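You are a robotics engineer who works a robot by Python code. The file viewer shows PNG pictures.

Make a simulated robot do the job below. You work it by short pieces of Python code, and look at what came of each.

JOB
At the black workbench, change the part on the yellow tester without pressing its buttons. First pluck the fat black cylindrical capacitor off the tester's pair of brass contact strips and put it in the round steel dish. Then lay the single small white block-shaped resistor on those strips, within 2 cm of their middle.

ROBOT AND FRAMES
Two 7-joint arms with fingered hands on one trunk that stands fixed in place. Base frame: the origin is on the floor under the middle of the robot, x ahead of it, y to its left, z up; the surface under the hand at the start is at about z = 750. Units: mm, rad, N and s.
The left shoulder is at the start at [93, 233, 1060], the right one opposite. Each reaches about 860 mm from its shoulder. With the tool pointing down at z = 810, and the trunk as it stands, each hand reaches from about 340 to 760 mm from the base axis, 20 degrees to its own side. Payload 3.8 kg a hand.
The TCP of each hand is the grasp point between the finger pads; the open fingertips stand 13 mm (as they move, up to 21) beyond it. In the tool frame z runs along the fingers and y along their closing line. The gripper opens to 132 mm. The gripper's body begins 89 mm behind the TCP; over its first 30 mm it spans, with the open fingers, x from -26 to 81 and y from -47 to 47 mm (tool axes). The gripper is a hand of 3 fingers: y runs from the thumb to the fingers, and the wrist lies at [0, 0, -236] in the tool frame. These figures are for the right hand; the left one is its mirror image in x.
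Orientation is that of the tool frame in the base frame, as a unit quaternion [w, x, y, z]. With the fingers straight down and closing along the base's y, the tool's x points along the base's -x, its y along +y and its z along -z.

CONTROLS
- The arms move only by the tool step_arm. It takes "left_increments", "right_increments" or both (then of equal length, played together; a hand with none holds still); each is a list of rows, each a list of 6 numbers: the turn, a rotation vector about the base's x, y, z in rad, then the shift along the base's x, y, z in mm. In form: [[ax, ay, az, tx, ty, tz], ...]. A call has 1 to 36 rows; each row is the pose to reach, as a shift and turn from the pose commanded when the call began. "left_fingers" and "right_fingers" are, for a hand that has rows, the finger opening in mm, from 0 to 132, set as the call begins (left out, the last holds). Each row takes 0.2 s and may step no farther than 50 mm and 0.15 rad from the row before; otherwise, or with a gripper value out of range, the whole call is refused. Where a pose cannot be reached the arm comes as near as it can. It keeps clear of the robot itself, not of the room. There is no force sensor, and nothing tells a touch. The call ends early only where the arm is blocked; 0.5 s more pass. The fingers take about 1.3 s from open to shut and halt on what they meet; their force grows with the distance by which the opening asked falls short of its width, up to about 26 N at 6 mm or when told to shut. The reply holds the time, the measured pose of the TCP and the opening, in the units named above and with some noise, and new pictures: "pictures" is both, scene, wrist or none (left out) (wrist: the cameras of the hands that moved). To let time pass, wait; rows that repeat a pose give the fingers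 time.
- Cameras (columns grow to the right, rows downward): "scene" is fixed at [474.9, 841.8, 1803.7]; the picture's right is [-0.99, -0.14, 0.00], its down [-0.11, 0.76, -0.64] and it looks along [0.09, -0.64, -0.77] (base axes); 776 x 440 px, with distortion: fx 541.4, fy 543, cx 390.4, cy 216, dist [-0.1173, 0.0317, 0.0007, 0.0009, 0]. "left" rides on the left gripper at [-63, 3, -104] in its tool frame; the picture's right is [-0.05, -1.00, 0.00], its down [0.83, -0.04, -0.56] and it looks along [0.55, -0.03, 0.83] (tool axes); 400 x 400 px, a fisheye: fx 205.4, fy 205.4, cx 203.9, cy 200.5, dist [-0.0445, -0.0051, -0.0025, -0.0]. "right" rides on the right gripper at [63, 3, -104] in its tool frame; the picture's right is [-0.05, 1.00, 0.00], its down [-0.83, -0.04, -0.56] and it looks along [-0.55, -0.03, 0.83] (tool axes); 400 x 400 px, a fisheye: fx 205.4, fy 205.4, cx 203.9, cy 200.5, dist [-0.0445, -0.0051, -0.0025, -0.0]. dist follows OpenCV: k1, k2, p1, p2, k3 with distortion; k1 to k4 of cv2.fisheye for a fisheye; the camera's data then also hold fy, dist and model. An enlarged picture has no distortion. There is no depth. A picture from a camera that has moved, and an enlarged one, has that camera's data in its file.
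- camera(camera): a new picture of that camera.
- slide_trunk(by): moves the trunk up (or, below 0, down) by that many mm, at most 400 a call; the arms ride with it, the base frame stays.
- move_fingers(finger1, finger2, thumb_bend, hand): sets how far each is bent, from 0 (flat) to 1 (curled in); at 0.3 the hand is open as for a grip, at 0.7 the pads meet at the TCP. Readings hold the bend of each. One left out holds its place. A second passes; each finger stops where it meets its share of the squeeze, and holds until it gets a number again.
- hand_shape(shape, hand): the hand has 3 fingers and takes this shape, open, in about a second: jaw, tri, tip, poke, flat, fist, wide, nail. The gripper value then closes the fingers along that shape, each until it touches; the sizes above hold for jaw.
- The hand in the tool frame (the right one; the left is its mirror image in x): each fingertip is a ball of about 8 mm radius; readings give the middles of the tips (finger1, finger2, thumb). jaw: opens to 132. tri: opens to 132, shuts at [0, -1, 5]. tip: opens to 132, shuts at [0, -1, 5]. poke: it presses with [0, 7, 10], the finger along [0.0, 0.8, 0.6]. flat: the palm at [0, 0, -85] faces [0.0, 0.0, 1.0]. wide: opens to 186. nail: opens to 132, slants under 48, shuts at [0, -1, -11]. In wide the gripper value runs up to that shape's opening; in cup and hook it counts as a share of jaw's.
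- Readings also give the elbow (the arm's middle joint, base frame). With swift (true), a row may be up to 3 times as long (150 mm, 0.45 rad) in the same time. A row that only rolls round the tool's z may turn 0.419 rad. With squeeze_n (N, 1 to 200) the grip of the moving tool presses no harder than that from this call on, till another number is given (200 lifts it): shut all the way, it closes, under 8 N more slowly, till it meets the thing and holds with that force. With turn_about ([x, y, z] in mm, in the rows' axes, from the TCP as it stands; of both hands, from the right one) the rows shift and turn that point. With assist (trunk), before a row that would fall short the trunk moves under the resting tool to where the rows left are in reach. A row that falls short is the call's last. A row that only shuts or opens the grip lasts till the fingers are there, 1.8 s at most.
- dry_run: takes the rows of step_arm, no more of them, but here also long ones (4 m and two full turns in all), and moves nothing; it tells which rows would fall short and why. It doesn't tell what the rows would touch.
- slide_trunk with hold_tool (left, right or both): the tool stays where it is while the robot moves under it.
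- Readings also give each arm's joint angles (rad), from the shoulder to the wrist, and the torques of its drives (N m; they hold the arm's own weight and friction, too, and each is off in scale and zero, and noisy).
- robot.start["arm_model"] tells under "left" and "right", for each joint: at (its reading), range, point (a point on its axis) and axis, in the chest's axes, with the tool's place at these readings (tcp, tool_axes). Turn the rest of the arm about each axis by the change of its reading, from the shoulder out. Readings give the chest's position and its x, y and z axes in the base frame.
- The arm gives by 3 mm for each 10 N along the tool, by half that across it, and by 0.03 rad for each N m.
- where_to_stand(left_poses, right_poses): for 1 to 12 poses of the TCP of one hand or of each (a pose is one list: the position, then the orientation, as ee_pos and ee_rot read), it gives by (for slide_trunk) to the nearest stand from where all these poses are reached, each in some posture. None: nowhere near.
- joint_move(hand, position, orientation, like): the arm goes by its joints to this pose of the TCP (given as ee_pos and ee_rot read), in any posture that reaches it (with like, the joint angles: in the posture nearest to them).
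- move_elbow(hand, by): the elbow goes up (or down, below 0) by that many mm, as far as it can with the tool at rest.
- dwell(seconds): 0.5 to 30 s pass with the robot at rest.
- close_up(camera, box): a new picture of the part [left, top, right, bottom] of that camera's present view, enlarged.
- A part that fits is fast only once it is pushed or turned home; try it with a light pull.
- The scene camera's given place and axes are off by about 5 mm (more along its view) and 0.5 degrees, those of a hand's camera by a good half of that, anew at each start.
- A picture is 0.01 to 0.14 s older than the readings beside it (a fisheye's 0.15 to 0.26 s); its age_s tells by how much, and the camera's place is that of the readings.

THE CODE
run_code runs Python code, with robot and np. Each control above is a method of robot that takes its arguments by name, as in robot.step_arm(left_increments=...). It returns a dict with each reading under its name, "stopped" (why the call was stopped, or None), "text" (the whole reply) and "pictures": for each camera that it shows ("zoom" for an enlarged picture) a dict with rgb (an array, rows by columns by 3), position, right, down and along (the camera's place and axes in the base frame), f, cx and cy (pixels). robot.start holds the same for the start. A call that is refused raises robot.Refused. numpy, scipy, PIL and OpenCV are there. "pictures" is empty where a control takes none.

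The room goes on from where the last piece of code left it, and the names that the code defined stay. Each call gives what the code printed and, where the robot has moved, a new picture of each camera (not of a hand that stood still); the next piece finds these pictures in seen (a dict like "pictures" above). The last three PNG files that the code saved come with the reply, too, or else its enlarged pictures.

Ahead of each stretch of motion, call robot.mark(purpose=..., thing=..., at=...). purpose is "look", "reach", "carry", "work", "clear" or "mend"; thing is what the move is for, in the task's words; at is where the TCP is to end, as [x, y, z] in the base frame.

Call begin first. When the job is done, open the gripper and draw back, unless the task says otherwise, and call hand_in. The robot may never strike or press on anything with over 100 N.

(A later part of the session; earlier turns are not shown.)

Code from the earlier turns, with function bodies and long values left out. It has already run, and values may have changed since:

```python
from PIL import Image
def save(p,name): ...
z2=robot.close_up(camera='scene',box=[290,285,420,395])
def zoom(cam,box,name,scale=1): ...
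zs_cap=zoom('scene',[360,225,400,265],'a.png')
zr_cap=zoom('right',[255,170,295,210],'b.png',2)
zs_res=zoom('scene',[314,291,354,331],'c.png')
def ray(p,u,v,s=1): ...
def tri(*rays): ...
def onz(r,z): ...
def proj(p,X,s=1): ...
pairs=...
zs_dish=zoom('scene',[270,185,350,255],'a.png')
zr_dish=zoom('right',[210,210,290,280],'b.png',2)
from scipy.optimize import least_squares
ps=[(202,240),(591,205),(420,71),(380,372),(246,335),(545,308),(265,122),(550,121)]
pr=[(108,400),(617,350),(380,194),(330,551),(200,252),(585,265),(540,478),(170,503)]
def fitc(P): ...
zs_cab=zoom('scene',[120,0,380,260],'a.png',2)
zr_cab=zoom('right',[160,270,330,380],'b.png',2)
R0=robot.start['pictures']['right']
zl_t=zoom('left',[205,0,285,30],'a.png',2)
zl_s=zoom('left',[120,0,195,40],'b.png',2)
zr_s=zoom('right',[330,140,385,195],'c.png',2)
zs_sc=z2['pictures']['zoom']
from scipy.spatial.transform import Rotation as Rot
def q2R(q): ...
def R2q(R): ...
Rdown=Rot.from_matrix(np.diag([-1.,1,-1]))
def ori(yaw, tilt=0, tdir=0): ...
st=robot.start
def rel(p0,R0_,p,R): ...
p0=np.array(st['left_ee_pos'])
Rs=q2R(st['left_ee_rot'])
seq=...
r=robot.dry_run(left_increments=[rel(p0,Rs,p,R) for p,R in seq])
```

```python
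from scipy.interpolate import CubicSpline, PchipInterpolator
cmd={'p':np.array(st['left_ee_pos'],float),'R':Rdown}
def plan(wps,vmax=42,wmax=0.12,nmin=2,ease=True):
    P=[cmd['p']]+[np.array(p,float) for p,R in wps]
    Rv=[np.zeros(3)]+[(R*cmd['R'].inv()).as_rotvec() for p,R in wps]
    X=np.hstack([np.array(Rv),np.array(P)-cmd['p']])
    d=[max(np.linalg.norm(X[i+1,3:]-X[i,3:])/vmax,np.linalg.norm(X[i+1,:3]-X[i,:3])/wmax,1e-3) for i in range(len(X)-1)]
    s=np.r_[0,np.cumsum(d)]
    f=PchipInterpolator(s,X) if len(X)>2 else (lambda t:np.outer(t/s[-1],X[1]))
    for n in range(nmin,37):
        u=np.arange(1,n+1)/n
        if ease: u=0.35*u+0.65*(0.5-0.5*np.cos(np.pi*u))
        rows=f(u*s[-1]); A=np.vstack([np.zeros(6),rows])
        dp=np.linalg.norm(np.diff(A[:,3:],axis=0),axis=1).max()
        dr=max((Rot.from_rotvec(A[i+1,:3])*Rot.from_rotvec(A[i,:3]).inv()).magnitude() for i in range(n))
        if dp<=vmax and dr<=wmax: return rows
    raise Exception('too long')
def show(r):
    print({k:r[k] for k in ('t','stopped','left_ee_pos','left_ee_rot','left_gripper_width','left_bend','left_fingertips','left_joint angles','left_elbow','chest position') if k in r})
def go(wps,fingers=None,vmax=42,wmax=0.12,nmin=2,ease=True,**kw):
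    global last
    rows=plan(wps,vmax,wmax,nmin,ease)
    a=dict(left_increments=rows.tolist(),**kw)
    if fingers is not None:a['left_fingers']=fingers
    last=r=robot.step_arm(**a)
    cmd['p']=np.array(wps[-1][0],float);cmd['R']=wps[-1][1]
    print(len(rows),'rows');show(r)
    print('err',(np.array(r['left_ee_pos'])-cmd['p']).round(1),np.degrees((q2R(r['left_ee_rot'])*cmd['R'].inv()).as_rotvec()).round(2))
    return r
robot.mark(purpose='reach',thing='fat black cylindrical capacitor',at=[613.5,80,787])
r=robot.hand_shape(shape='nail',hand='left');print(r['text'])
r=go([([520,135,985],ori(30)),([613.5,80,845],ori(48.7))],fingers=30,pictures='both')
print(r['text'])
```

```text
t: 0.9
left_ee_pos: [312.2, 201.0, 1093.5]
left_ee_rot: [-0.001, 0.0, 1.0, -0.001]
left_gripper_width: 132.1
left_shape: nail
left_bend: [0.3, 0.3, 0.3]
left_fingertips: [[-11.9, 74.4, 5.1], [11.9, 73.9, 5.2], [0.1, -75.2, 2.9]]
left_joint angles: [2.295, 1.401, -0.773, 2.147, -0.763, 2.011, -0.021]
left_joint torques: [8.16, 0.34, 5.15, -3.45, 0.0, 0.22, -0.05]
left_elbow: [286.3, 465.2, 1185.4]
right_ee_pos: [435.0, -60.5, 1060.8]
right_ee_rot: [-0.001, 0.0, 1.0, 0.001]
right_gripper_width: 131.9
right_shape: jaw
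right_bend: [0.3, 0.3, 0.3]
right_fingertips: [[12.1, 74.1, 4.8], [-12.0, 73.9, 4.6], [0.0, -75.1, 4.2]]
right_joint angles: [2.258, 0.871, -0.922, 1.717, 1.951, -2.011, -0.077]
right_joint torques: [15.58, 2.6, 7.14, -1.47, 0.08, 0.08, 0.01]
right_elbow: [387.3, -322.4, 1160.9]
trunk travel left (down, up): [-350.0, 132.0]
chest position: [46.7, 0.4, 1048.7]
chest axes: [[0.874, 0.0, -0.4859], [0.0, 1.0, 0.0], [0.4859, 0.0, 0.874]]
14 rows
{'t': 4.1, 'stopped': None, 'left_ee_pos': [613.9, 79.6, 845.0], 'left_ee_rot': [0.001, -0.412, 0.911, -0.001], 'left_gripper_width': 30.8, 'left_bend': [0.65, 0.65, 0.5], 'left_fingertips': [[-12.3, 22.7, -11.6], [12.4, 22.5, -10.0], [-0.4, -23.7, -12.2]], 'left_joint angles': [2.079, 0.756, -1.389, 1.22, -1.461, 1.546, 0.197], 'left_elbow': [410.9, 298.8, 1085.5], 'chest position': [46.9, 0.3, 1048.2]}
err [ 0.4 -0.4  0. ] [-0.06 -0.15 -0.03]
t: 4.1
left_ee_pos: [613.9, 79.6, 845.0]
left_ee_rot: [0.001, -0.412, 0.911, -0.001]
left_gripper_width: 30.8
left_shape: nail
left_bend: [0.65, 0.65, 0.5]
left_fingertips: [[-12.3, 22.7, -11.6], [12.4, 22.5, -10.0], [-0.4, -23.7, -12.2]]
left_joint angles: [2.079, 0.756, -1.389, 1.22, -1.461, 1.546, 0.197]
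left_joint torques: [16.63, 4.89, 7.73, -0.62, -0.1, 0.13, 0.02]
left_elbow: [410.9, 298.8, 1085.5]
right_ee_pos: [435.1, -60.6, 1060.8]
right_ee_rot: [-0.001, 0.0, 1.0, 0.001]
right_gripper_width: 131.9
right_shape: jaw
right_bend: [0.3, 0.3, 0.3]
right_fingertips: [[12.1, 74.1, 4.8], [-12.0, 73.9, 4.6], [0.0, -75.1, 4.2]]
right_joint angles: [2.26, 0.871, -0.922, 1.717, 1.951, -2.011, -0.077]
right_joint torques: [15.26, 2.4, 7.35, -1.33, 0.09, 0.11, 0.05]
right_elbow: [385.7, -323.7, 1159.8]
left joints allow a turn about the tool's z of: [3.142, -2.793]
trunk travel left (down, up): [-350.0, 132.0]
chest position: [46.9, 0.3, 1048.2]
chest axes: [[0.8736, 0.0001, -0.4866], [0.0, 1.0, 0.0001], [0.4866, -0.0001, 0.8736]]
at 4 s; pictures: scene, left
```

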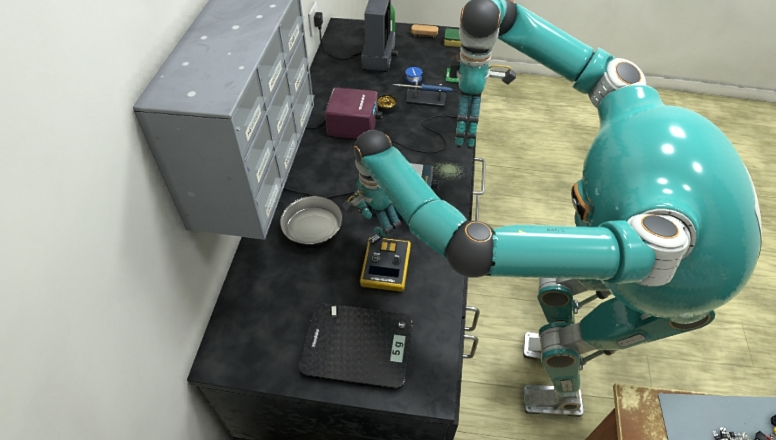

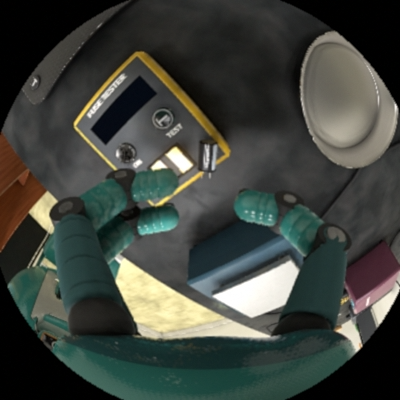

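```python
L1=seen['left']
print({a:(b if a!='rgb' else b.shape) for a,b in L1.items()})
zl1=zoom('left',[160,115,240,195],'a.png',2)
zl1b=zoom('left',[110,120,300,270],'b.png',2)
zs1=zoom('scene',[335,175,425,265],'c.png',2)
def tips(r):
    R=q2R(r['left_ee_rot']);return [np.array(r['left_ee_pos'])+R.apply(t) for t in r['left_fingertips']]
for t in tips(last): print(t.round(1),proj(zl1b,t,2).round(0),proj(zs1,t,2).round(0))
```

```text
{'position': array([652.1, 130.8, 948.4]), 'right': array([ 0.7847, -0.62  , -0.0008]), 'down': array([-0.516 , -0.6537,  0.5535]), 'along': array([-0.3437, -0.4339, -0.8328]), 'f': 205.4, 'cx': 203.9, 'cy': 200.5, 'fy': 205.4, 'dist': array([-0.0445, -0.0051, -0.0025, -0.    ]), 'model': 'fisheye', 'age_s': 0.211, 'rgb': (400, 400, 3)}
a.png 4.55 times; it has an f, cx and cy of its own {'position': array([652.1, 130.8, 948.4]), 'right': array([ 0.7847, -0.62  , -0.0008]), 'down': array([-0.516 , -0.6537,  0.5535]), 'along': array([-0.3437, -0.4339, -0.8328]), 'f': 934.1, 'cx': 219.9, 'cy': 424.9, 'age_s': 0.211, 'rgb': (400, 400, 3)}
b.png 1.80 times; it has an f, cx and cy of its own {'position': array([652.1, 130.8, 948.4]), 'right': array([ 0.7847, -0.62  , -0.0008]), 'down': array([-0.516 , -0.6537,  0.5535]), 'along': array([-0.3437, -0.4339, -0.8328]), 'f': 369.4, 'cx': 197.1, 'cy': 212.8, 'age_s': 0.211, 'rgb': (400, 400, 3)}
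c.png 4.92 times; it has an f, cx and cy of its own {'position': array([ 474.9,  841.8, 1803.7]), 'right': array([-0.9897, -0.1432,  0.    ]), 'down': array([-0.1097,  0.7583, -0.6426]), 'along': array([ 0.092 , -0.636 , -0.7662]), 'f': 2664.2, 'cx': 439.3, 'cy': 201.7, 'age_s': 0.044, 'rgb': (443, 776, 3)}
[604.9 103.8 856.6] [252. 363.] [777. 557.]
[588.8  85.2 854.9] [263. 493.] [860. 506.]
[631.9  64.3 857.3] [563. 449.] [689. 410.]
at 4 s; pictures: a.png, b.png, c.png
```

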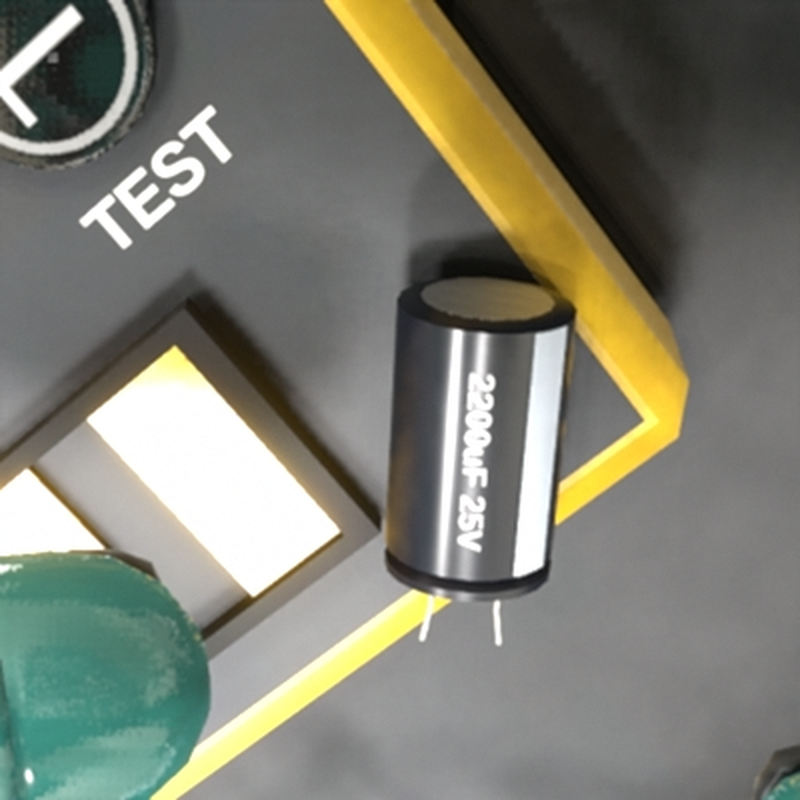

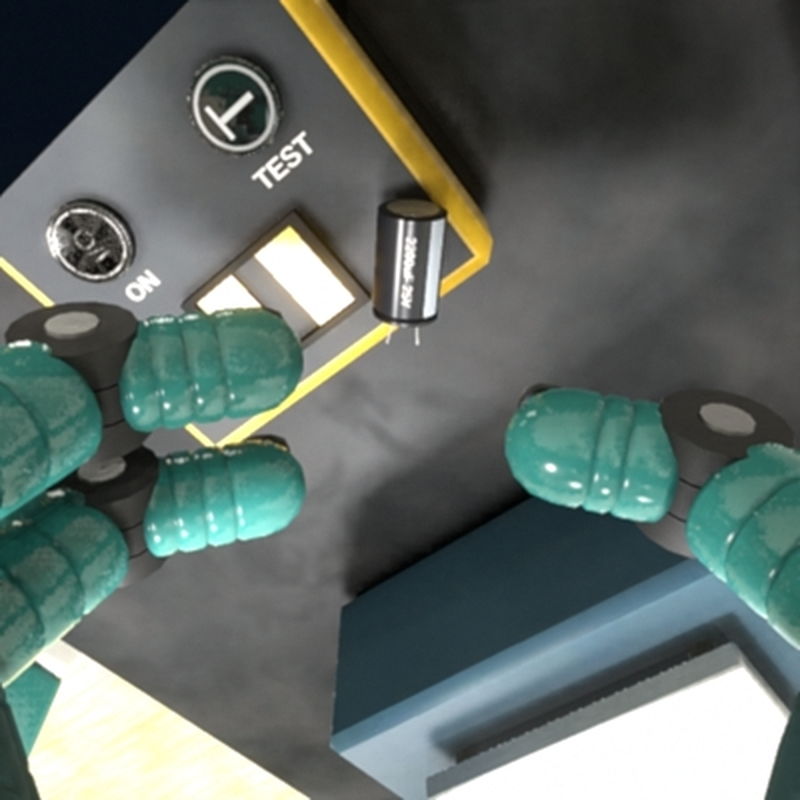

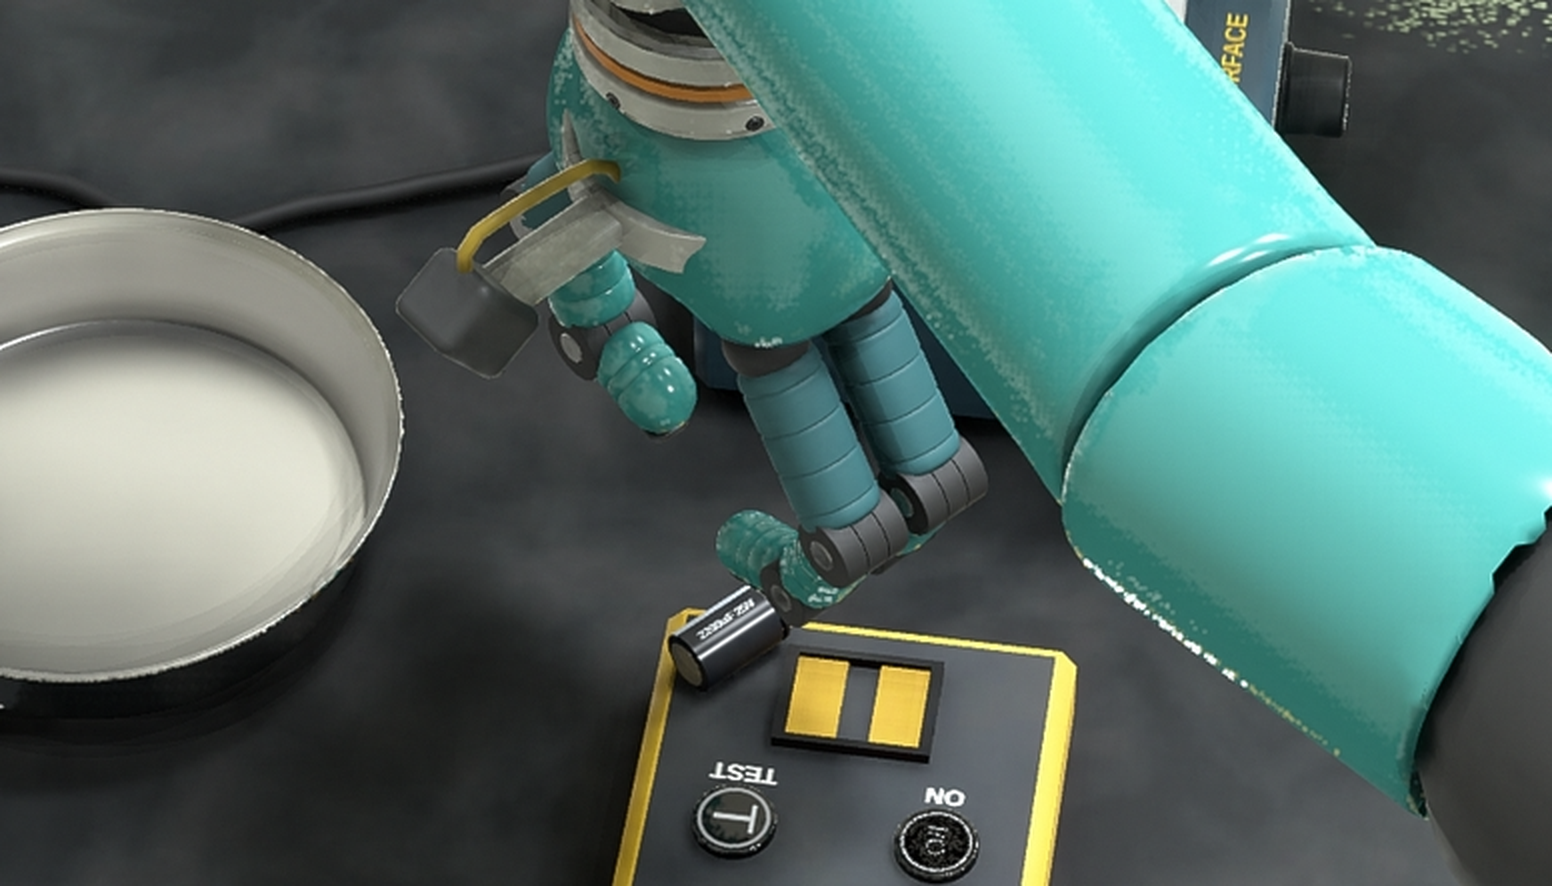

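```python
def both(k,l,p=zl1):
    a,b=pairs[k]
    print(k,'L+R',*tri(ray(p,*l,2),ray(zr_cap,*b,2)),' L+S',*tri(ray(p,*l,2),ray(zs_cap,*a)))
both('lead1',(499,644));both('lead2',(424,640));both('f++',(187,301));both('f+-',(382,523));both('text2',(485,375));both('textV',(470,551))
both('TEST',(235,104),zl1b);both('ON',(88,238),zl1b)
for z in (785,787,789,791):
    a=onz(ray(zl1,398,302,2),z);b=onz(ray(zl1,577,308,2),z);c=onz(ray(zl1,384,560,2),z);d=onz(ray(zl1,552,563,2),z)
    e=(a+b)/2;f=(c+d)/2
    print(z,'dia',np.linalg.norm(a-b).round(1),np.linalg.norm(c-d).round(1),'ends',e,f,'mid',(e+f)/2,'len',np.linalg.norm(e-f).round(1),'yaw',np.degrees(np.arctan2(*(e-f)[[1,0]])).round(1))
zl1c=zoom('left',[230,180,290,240],'a.png',2)
zl1d=zoom('left',[130,160,200,240],'b.png',2)
zs1b=zoom('scene',[355,195,410,245],'c.png',2)
```

```text
lead1 L+R [603.7  61.2 784.2] [0.5, 0.5]  L+S [608.3  67.1 798.9] [0.1, 0.1]
lead2 L+R [598.1  66.3 784.3] [0.7, 0.7]  L+S [602.9  71.1 797.6] [0.2, 0.2]
f++ L+R [601.4 105.4 781.5] [1.2, 1.2]  L+S [606.3 106.8 792.7] [1.0, 1.0]
f+- L+R [601.5  77.4 780.7] [0.8, 0.8]  L+S [606.4  81.4 795.1] [0.1, 0.1]
text2 L+R [621.1  87.1 795.2] [0.9, 0.9]  L+S [625.   90.7 807.7] [1.1, 1.1]
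textV L+R [610.4  74.8 794.9] [0.5, 0.5]  L+S [614.9  79.9 808.5] [0.7, 0.7]
TEST L+R [606.5 129.5 780.9] [1.2, 1.2]  L+S [611.  129.3 790.7] [1.4, 1.4]
ON L+R [558.1 130.  779.5] [1.1, 1.1]  L+S [564.4 129.3 789.5] [0.2, 0.2]
785 dia 15.8 16.0 ends [623.65  88.3  785.  ] [607.2   69.95 785.  ] mid [615.425  79.125 785.   ] len 24.6 yaw 48.1
787 dia 15.5 15.8 ends [623.95  88.8  787.  ] [607.8  70.7 787. ] mid [615.875  79.75  787.   ] len 24.3 yaw 48.3
789 dia 15.3 15.6 ends [624.35  89.35 789.  ] [608.3   71.45 789.  ] mid [616.325  80.4   789.   ] len 24.0 yaw 48.1
791 dia 15.2 15.4 ends [624.7  89.8 791. ] [608.85  72.2  791.  ] mid [616.775  81.    791.   ] len 23.7 yaw 48.0
a.png 5.92 times; it has an f, cx and cy of its own {'position': array([652.1, 130.8, 948.4]), 'right': array([ 0.7847, -0.62  , -0.0008]), 'down': array([-0.516 , -0.6537,  0.5535]), 'along': array([-0.3437, -0.4339, -0.8328]), 'f': 1215.6, 'cx': -155.8, 'cy': 137.5, 'age_s': 0.211, 'rgb': (400, 400, 3)}
b.png 4.67 times; it has an f, cx and cy of its own {'position': array([652.1, 130.8, 948.4]), 'right': array([ 0.7847, -0.62  , -0.0008]), 'down': array([-0.516 , -0.6537,  0.5535]), 'along': array([-0.3437, -0.4339, -0.8328]), 'f': 959.6, 'cx': 393.4, 'cy': 202.4, 'age_s': 0.211, 'rgb': (400, 400, 3)}
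c.png 8.86 times; it has an f, cx and cy of its own {'position': array([ 474.9,  841.8, 1803.7]), 'right': array([-0.9897, -0.1432,  0.    ]), 'down': array([-0.1097,  0.7583, -0.6426]), 'along': array([ 0.092 , -0.636 , -0.7662]), 'f': 4794.6, 'cx': 457.9, 'cy': 185.8, 'age_s': 0.044, 'rgb': (443, 776, 3)}
at 4 s; pictures: a.png, b.png, c.png
```

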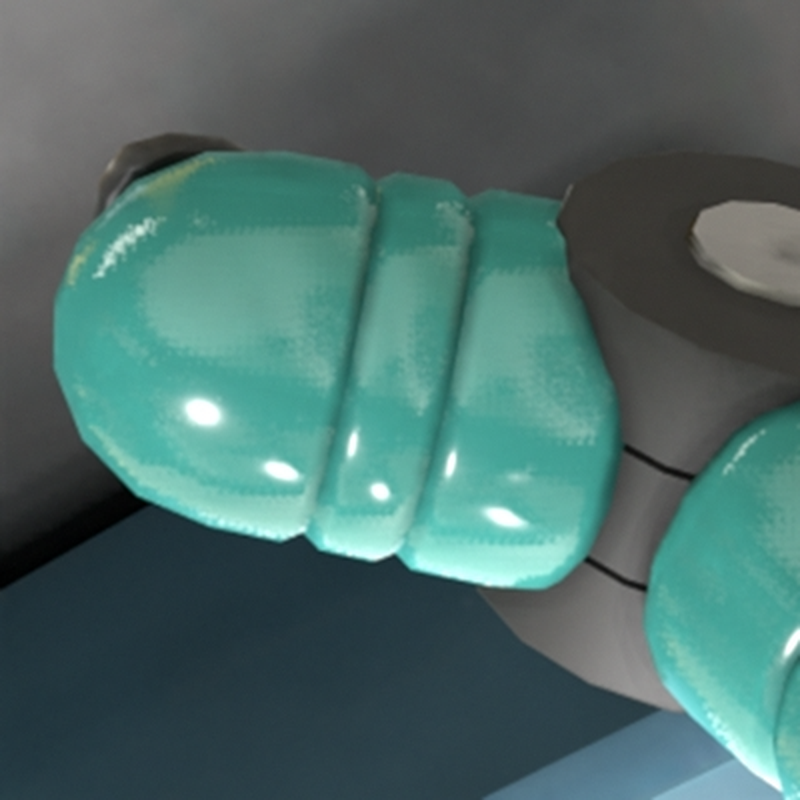

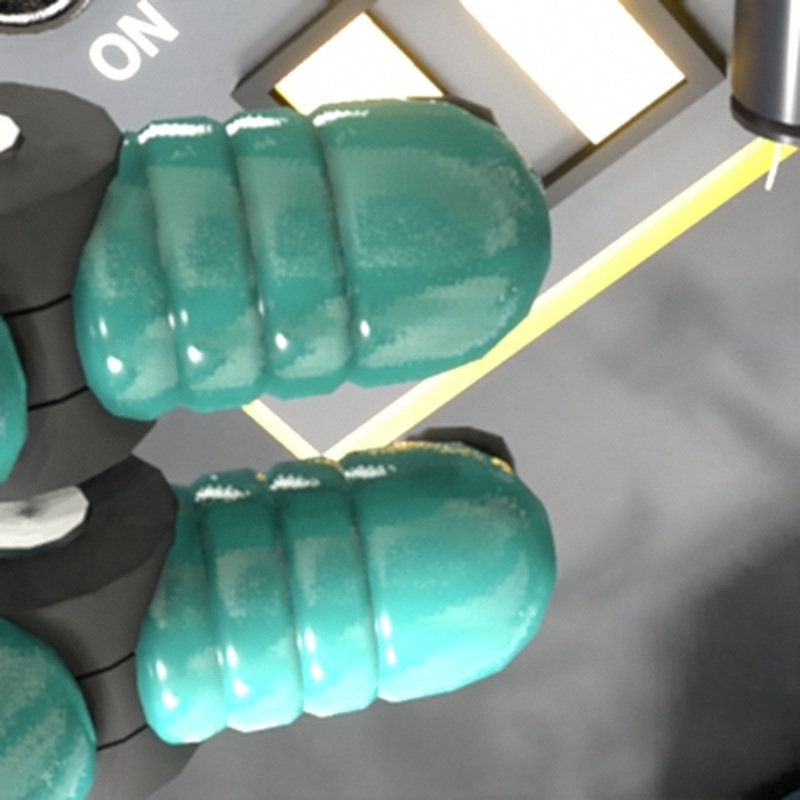

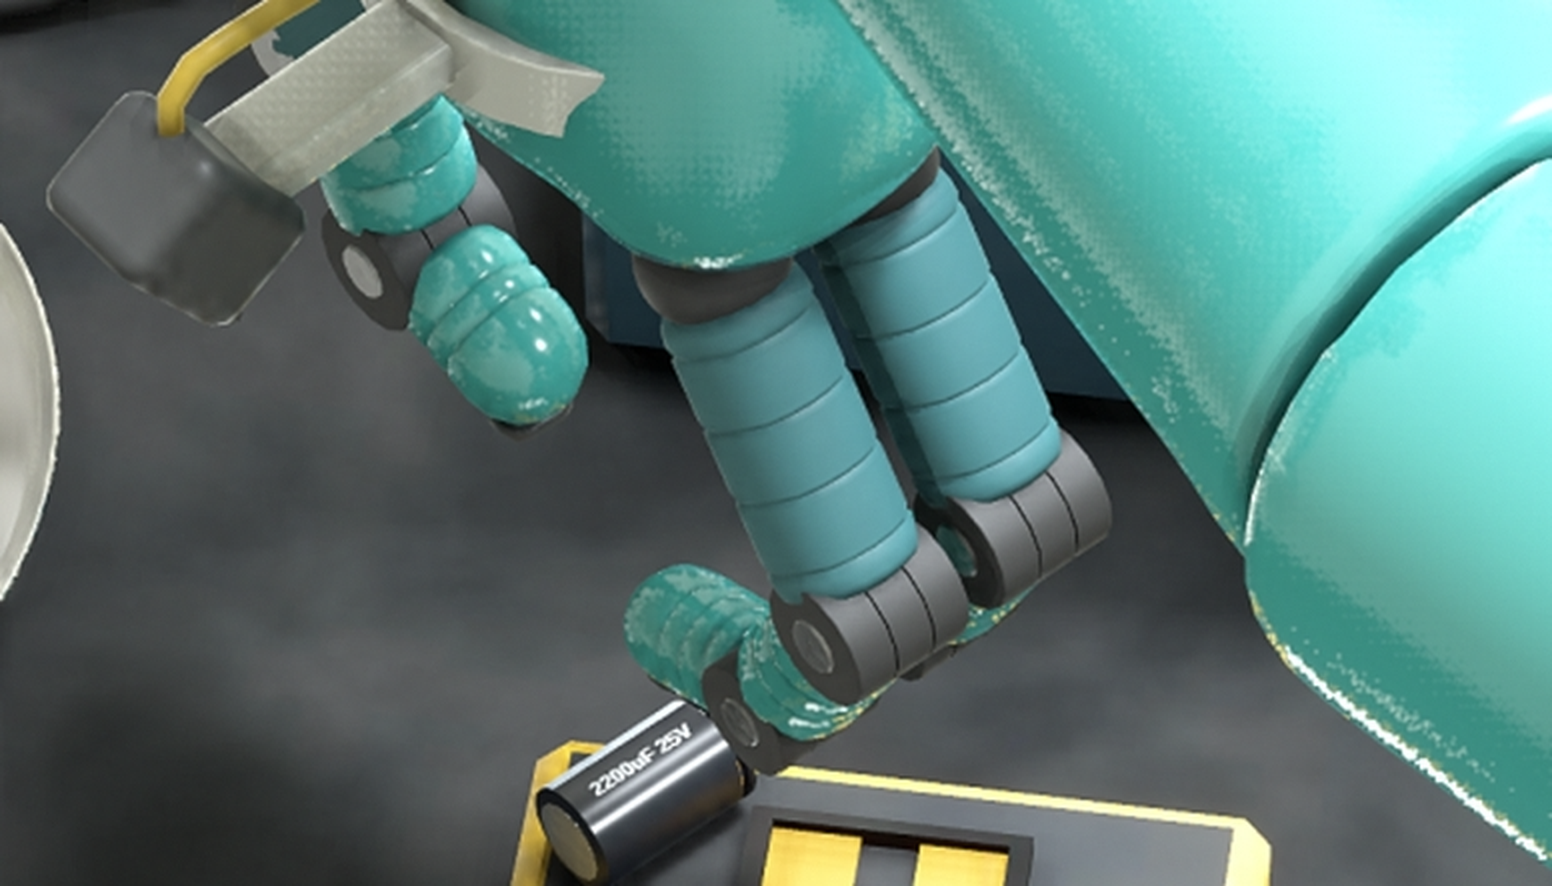

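```python
T1=tips(last); r1=last
obs=[] # (camname, picture, pointname, u, v, scale, sigma_px)
for k,(a,b) in pairs.items():
    obs+= [('S',zs_cap,k,*a,1,1.5),('R',zr_cap,k,*b,2,3)]
for k,l in {'f++':(184,115),'f+-':(228,118),'f--':(207,227),'f-+':(165,222),'TEST':(147,93),'ON':(126,230)}.items(): obs.append(('L',zl_t,k,*l,2,1.5))
for k,l in {'lead1':(499,644),'lead2':(424,640),'f++':(187,301),'f+-':(382,523),'text2':(485,375),'textV':(470,551)}.items(): obs.append(('L',zl1,k,*l,2,4))
obs+=[('L',zl1b,'TEST',235,104,2,2),('L',zl1b,'ON',88,238,2,2),('L',zl1d,'f-+',234,94,2,4)]
for k,(l,r,s) in {'++':((596,267),(408,395),(529,301)),'+-':((686,275),(229,404),(545,198)),'--':((689,330),(261,334),(589,202)),'-+':((604,323),(445,323),(576,307))}.items():
    obs+=[('L',zl_s,'d'+k,*l,2,1.5),('R',zr_s,'d'+k,*r,2,2),('S',zs_sc,'d'+k,*s,1,1.2)]
known={'t1':T1[0],'t2':T1[1],'th':T1[2]}
obs+=[('L',zl1b,'t1',251,364,2,4),('L',zl1b,'t2',259,491,2,4),('L',zl1b,'th',561,446,2,4),('S',zs1b,'th',525,363,2,4),('S',zs1b,'t1',685,627,2,5)]
def corr(p,e):
    B=np.array([p['right'],p['down'],p['along']]).T
    B2=B@Rot.from_rotvec(e[3:]).as_matrix()
    q=dict(p);q['position']=np.array(p['position'])+B@e[:3];q['right'],q['down'],q['along']=B2.T
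    return q
def BA(obs,known,verbose=True):
    names=sorted({o[2] for o in obs}-set(known))
    X0=[tri(*[ray(o[1],o[3],o[4],o[5]) for o in obs if o[2]==n])[0] for n in names]
    sig={'L':[1.6,1.6,1.6]+[np.radians(.2)]*3,'R':[1.6,1.6,1.6]+[np.radians(.2)]*3,'S':[3,3,5]+[np.radians(.35)]*3}
    def unpack(x):
        E={c:x[6*i:6*i+6]*sig[c] for i,c in enumerate('LRS')}
        P=dict(known);P.update({n:x[18+3*i:21+3*i] for i,n in enumerate(names)});return E,P
    def f(x):
        E,P=unpack(x);res=[x[:18]]
        for c,p,n,u,v,s,sg in obs: res.append((proj(corr(p,E[c]),P[n],s)-[u,v])/sg)
        return np.concatenate(res)
    s=least_squares(f,np.r_[np.zeros(18),np.ravel(X0)])
    E,P=unpack(s.x);C=np.linalg.inv(s.jac.T@s.jac);sd=np.sqrt(np.diag(C))
    if verbose:
        print('rms',np.sqrt(np.mean(s.fun**2)).round(2))
        for c in E:print(c,E[c][:3].round(1),np.degrees(E[c][3:]).round(2))
        for i,n in enumerate(names):print(n,P[n].round(1),sd[18+3*i:21+3*i].round(1))
    return E,P
E,P=BA(obs,known)
zc=corr(zl1,E['L'])
for z in (784,786,788):
    a=onz(ray(zc,398,302,2),z);b=onz(ray(zc,577,308,2),z);c=onz(ray(zc,384,560,2),z);d=onz(ray(zc,552,563,2),z)
    e=(a+b)/2;f=(c+d)/2
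    print(z,'dia',np.linalg.norm(a-b).round(1),np.linalg.norm(c-d).round(1),'mid',(e+f)/2,'len',np.linalg.norm(e-f).round(1),'yaw',np.degrees(np.arctan2(*(e-f)[[1,0]])).round(1))
print('top corner',tri(ray(zc,648,420,2),ray(corr(zr_cap,E['R']),216,514,2),ray(corr(zs_cap,E['S']),291,138)))
print('frame foot',onz(ray(corr(zs_cap,E['S']),381,284),778),onz(ray(corr(zs_cap,E['S']),381,276),781))
# knuckles in the tool frame
Rt=q2R(r1['left_ee_rot']);pt=np.array(r1['left_ee_pos'])
for uv,xp in (((72,323),-21.5),((727,418),-9.5)):
    o,d=ray(corr(zl1b,E['L']),*uv,2);o=Rt.inv().apply(o-pt);d=Rt.inv().apply(d);print((o+d*(xp-o[0])/d[0]).round(1))
```

```text
rms 0.65
L [-0.2  1.  -1. ] [0.11 0.26 0.12]
R [ 0.5 -0.2  3.1] [-0.01 -0.25  0.35]
S [  3.3  -0.6 -10.5] [-0.19  0.13  0.26]
ON [559.  128.1 780.8] [0.4 0.6 0.9]
TEST [607.3 127.9 781.1] [0.4 0.5 1. ]
d++ [539.  369.7 765.5] [0.8 0.8 1.5]
d+- [539.  309.3 764.9] [0.7 0.8 1.4]
d-+ [514.3 369.6 765.1] [0.8 0.9 1.5]
d-- [514.5 309.  765.3] [0.7 0.8 1.4]
f++ [602.1 103.7 781.2] [0.4 0.6 1. ]
f+- [602.   75.6 781.1] [0.4 0.6 1. ]
f-+ [563.8 103.3 781.1] [0.4 0.6 0.9]
f-- [563.5  74.7 780.5] [0.5 0.6 1. ]
lead1 [604.1  59.5 783.8] [0.4 0.6 1. ]
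lead2 [598.5  64.7 783.8] [0.4 0.6 1. ]
text2 [621.7  85.4 794.4] [0.4 0.6 1. ]
textV [611.   73.2 794. ] [0.4 0.6 1. ]
784 dia 16.0 16.2 mid [615.475  77.95  784.   ] len 25.0 yaw 48.2
786 dia 15.8 16.1 mid [615.925  78.6   786.   ] len 24.7 yaw 48.2
788 dia 15.6 15.9 mid [616.35  79.2  788.  ] len 24.3 yaw 48.2
top corner (array([627.9,  67.6, 778.5]), [0.3, 0.1, 0.3])
frame foot [602.3 103.3 778. ] [602.3 103.3 781. ]
[-21.5  42.6 -21.4]
[ -9.5 -44.9 -17.5]
at 4 s; pictures: none, as the robot has not moved
```

```python
Rg=ori(48.2,6,138.2)
mid=np.array([615.9,78.6,790.2])
pg=mid-Rg.apply([0,-0.5,-11.4])
print(pg)
robot.mark(purpose='reach',thing='fat black cylindrical capacitor',at=pg.round(1).tolist())
r=go([(pg+[0,0,25],Rg),(pg,Rg)],vmax=16,pictures='both')
for t in tips(r):print(t.round(1))
zl2=zoom('left',[140,140,270,270],'a.png',2)
zs2=zoom('scene',[350,210,410,265],'b.png',2)
```

```text
[614.64097645  79.72569698 778.91471462]
6 rows
{'t': 5.6, 'stopped': None, 'left_ee_pos': [614.0, 80.3, 778.5], 'left_ee_rot': [-0.021, -0.408, 0.911, 0.048], 'left_gripper_width': 31.2, 'left_bend': [0.65, 0.65, 0.5], 'left_fingertips': [[-12.3, 22.7, -11.6], [12.4, 22.5, -10.0], [-0.4, -23.7, -12.2]], 'left_joint angles': [2.009, 0.625, -1.443, 1.042, -1.484, 1.548, 0.119], 'left_elbow': [417.3, 267.5, 1051.9], 'chest position': [46.8, 0.4, 1048.2]}
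err [-0.6  0.6 -0.4] [ 0.04 -0.03  0.05]
[606.2 103.7 792.4]
[589.8  85.2 790.8]
[632.8  64.  788.2]
a.png 2.82 times; it has an f, cx and cy of its own {'position': array([662.3, 121.8, 883.5]), 'right': array([ 0.7756, -0.6224, -0.1049]), 'down': array([-0.4771, -0.687 ,  0.548 ]), 'along': array([-0.4132, -0.375 , -0.8298]), 'f': 578.9, 'cx': 196.1, 'cy': 184.7, 'age_s': 0.209, 'rgb': (400, 400, 3)}
b.png 8.06 times; it has an f, cx and cy of its own {'position': array([ 474.9,  841.8, 1803.7]), 'right': array([-0.9897, -0.1432,  0.    ]), 'down': array([-0.1097,  0.7583, -0.6426]), 'along': array([ 0.092 , -0.636 , -0.7662]), 'f': 4365.0, 'cx': 472.2, 'cy': 48.1, 'age_s': 0.041, 'rgb': (443, 776, 3)}
at 6 s; pictures: scene, left, a.png, b.png
```

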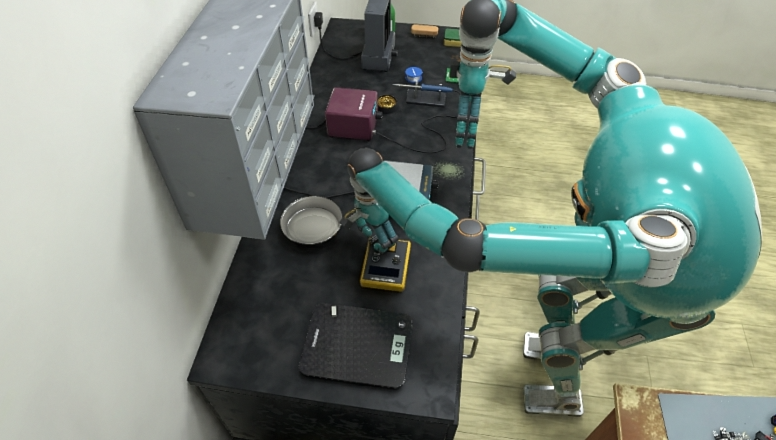

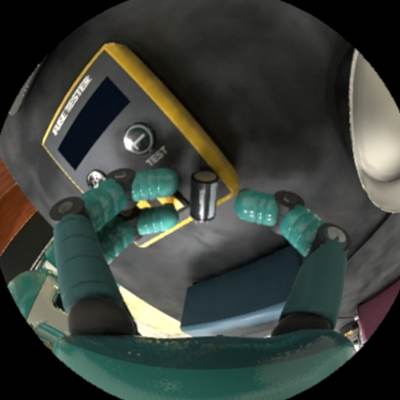

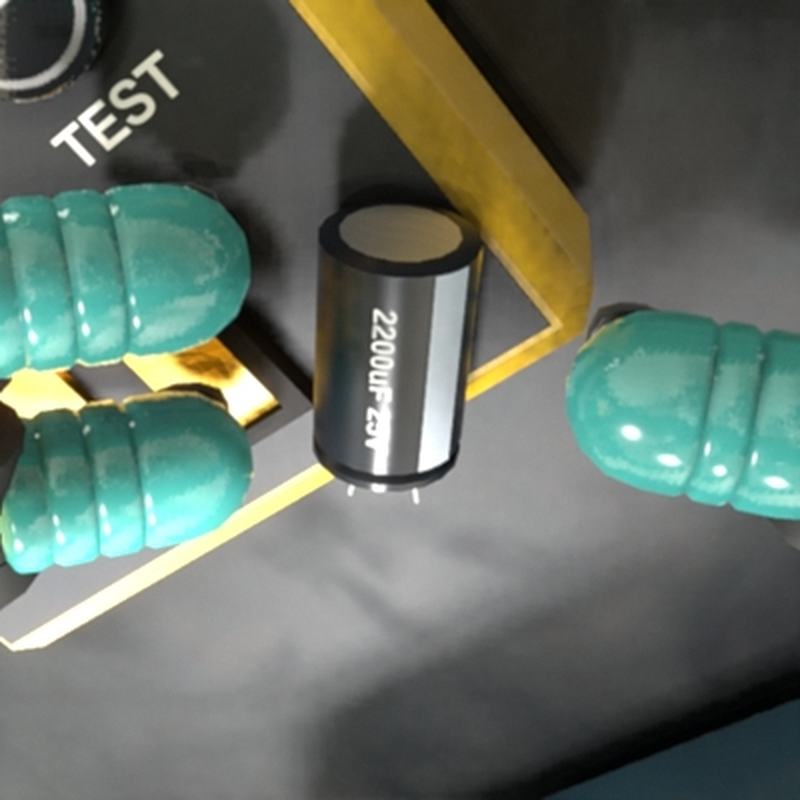

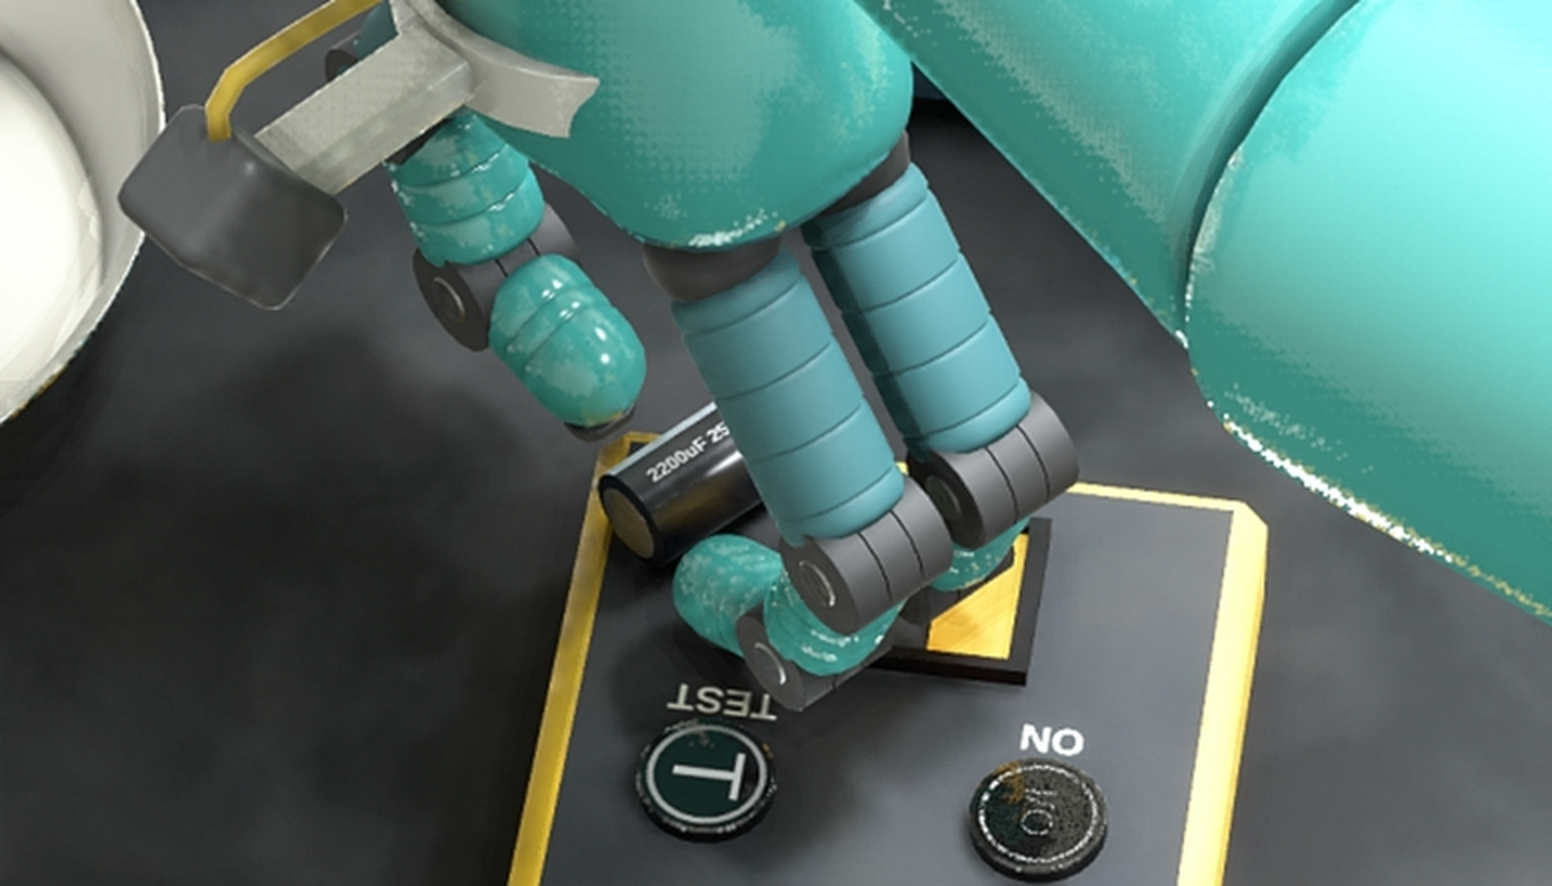

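```python
obs+=[('L',zl2,'text2',385,311,2,3),('L',zl2,'textV',377,449,2,4),('L',zl2,'lead1',417,501,2,3),('L',zl2,'lead2',350,496,2,3),('L',zl2,'corner',555,326,2,4),('L',zl1,'corner',648,420,2,4),('R',zr_cap,'corner',216,514,2,3),('S',zs_cap,'corner',291,138,1,1.5),('L',zl2,'f+-',312,401,2,5)]
E,P=BA(obs,known)
zc=corr(zl2,E['L'])
for z in (784,786,788):
    a=onz(ray(zc,319,238,2),z);b=onz(ray(zc,482,241,2),z)
    print(z,np.linalg.norm(a-b).round(1),(a+b)/2)
```

```text
rms 0.69
L [ 0.4  1.2 -2. ] [0.15 0.   0.08]
R [1.1 0.  3.1] [-0.02 -0.18  0.5 ]
S [ 3.4 -0.6 -9.9] [-0.19  0.12  0.42]
ON [559.3 129.  782. ] [0.4 0.5 0.8]
TEST [607.6 128.6 782.4] [0.4 0.5 0.8]
corner [628.   68.4 779.7] [0.4 0.5 0.8]
d++ [539.9 370.5 767.3] [0.7 0.8 1.4]
d+- [539.7 310.2 766.5] [0.7 0.7 1.3]
d-+ [515.3 370.5 766.8] [0.7 0.8 1.4]
d-- [515.3 310.  766.9] [0.7 0.7 1.3]
f++ [602.3 104.5 782.4] [0.4 0.5 0.8]
f+- [602.1  76.6 782.4] [0.4 0.5 0.8]
f-+ [564.  104.2 782.3] [0.4 0.5 0.8]
f-- [563.7  75.7 781.6] [0.4 0.5 0.9]
lead1 [604.2  60.5 784.9] [0.4 0.5 0.8]
lead2 [598.5  65.7 785.1] [0.4 0.5 0.8]
text2 [621.8  86.3 795.7] [0.3 0.5 0.8]
textV [611.1  74.1 795.2] [0.4 0.5 0.8]
784 16.1 [622.65  87.35 784.  ]
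786 15.9 [623.45  88.05 786.  ]
788 15.5 [624.2   88.75 788.  ]
at 6 s; pictures: none, as the robot has not moved
```

```python
def grip(width,shift=(0,0,0),n=1,**kw):
    global last
    last=r=robot.step_arm(left_increments=[[0,0,0,*map(float,shift)]]*n,left_fingers=width,**kw)
    cmd['p']=cmd['p']+np.array(shift,float);show(r)
    for t in tips(r):print(t.round(1))
    return r
r=grip(0,shift=(0.5,-0.4,0.7),n=2,squeeze_n=5,pictures='both')
zl3=zoom('left',[140,140,270,270],'a.png',2)
zs3=zoom('scene',[350,210,410,265],'b.png',2)
```

```text
{'t': 6.5, 'stopped': None, 'left_ee_pos': [614.0, 80.4, 778.4], 'left_ee_rot': [-0.02, -0.408, 0.911, 0.048], 'left_gripper_width': 19.8, 'left_bend': [0.72, 0.66, 0.55], 'left_fingertips': [[-12.9, 12.5, -10.7], [11.8, 23.3, -10.5], [0.0, -18.0, -11.9]], 'left_joint angles': [2.009, 0.625, -1.443, 1.042, -1.484, 1.546, 0.12], 'left_elbow': [417.3, 267.5, 1051.9], 'chest position': [46.8, 0.5, 1048.2]}
[614.1  97.5 790.4]
[589.6  86.3 791.2]
[628.3  67.6 788.4]
a.png 2.82 times; it has an f, cx and cy of its own {'position': array([662.2, 121.9, 883.5]), 'right': array([ 0.7756, -0.6225, -0.1045]), 'down': array([-0.4776, -0.687 ,  0.5476]), 'along': array([-0.4127, -0.3748, -0.8302]), 'f': 578.9, 'cx': 196.1, 'cy': 184.7, 'age_s': 0.207, 'rgb': (400, 400, 3)}
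b.png 8.06 times; it has an f, cx and cy of its own {'position': array([ 474.9,  841.8, 1803.7]), 'right': array([-0.9897, -0.1432,  0.    ]), 'down': array([-0.1097,  0.7583, -0.6426]), 'along': array([ 0.092 , -0.636 , -0.7662]), 'f': 4365.0, 'cx': 472.2, 'cy': 48.1, 'age_s': 0.039, 'rgb': (443, 776, 3)}
at 7 s; pictures: scene, left, a.png, b.png
```

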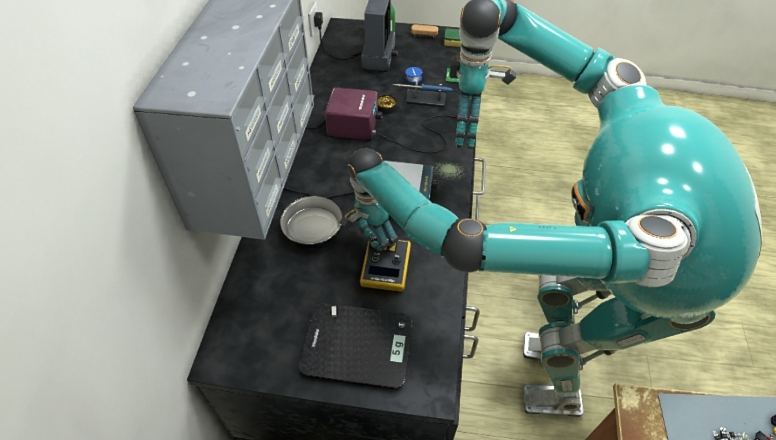

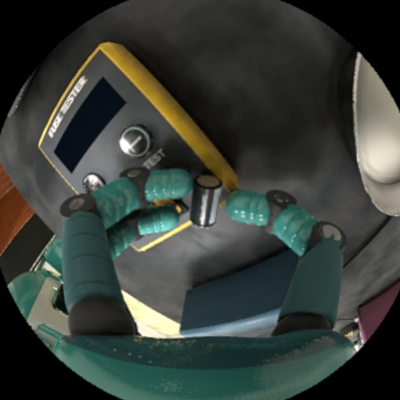

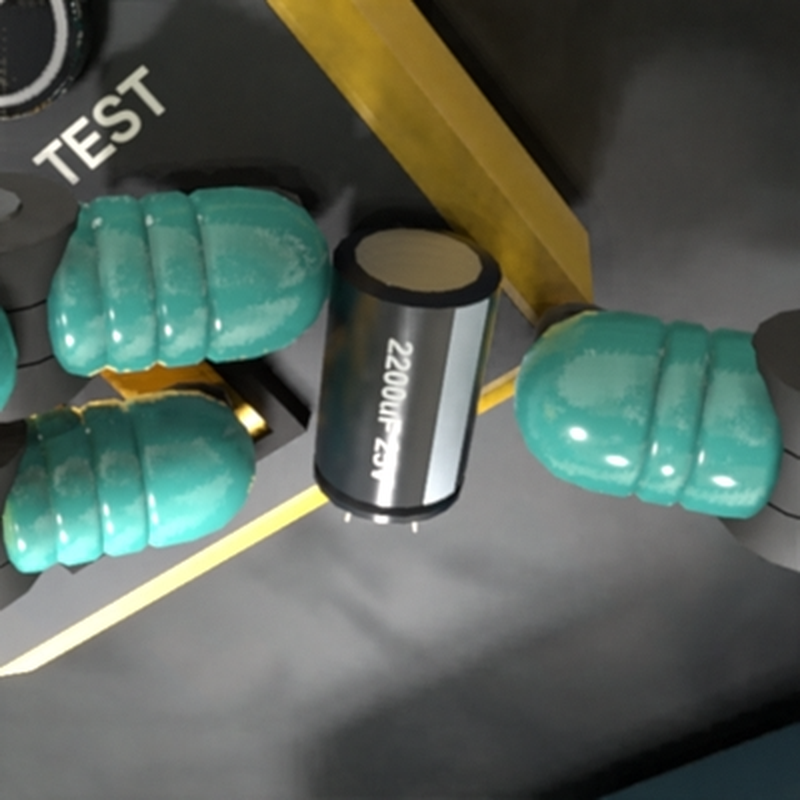

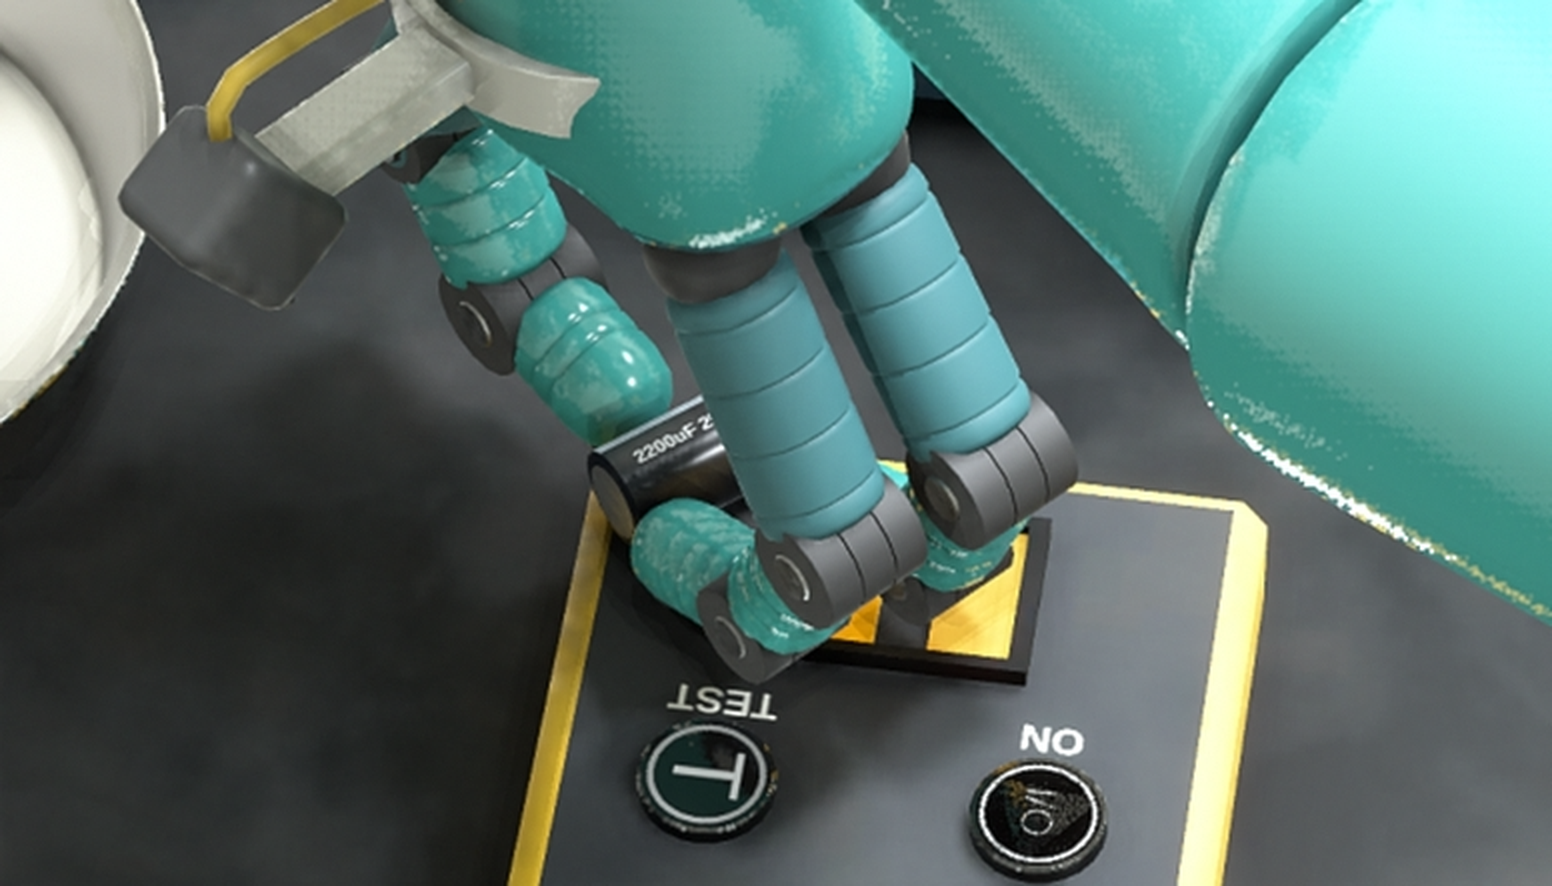

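```python
c=robot.camera(camera='left');print(c['text'])
zl4=zoom('left',[140,140,270,270],'a.png',2)
zl4b=zoom('left',[155,185,215,245],'c.png',2)
zs4=zoom('scene',[360,220,400,260],'b.png',2)
```

```text
taken
a.png 2.82 times; it has an f, cx and cy of its own {'position': array([662.2, 121.9, 883.5]), 'right': array([ 0.7756, -0.6225, -0.1045]), 'down': array([-0.4776, -0.687 ,  0.5476]), 'along': array([-0.4127, -0.3748, -0.8302]), 'f': 578.9, 'cx': 196.1, 'cy': 184.7, 'age_s': 0.207, 'rgb': (400, 400, 3)}
c.png 6.43 times; it has an f, cx and cy of its own {'position': array([662.2, 121.9, 883.5]), 'right': array([ 0.7756, -0.6225, -0.1045]), 'down': array([-0.4776, -0.687 ,  0.5476]), 'along': array([-0.4127, -0.3748, -0.8302]), 'f': 1320.5, 'cx': 327.2, 'cy': 101.6, 'age_s': 0.207, 'rgb': (400, 400, 3)}
b.png 11.07 times; it has an f, cx and cy of its own {'position': array([ 474.9,  841.8, 1803.7]), 'right': array([-0.9897, -0.1432,  0.    ]), 'down': array([-0.1097,  0.7583, -0.6426]), 'along': array([ 0.092 , -0.636 , -0.7662]), 'f': 5995.9, 'cx': 503.7, 'cy': -43.9, 'age_s': 0.039, 'rgb': (443, 776, 3)}
at 7 s; pictures: a.png, c.png, b.png
```

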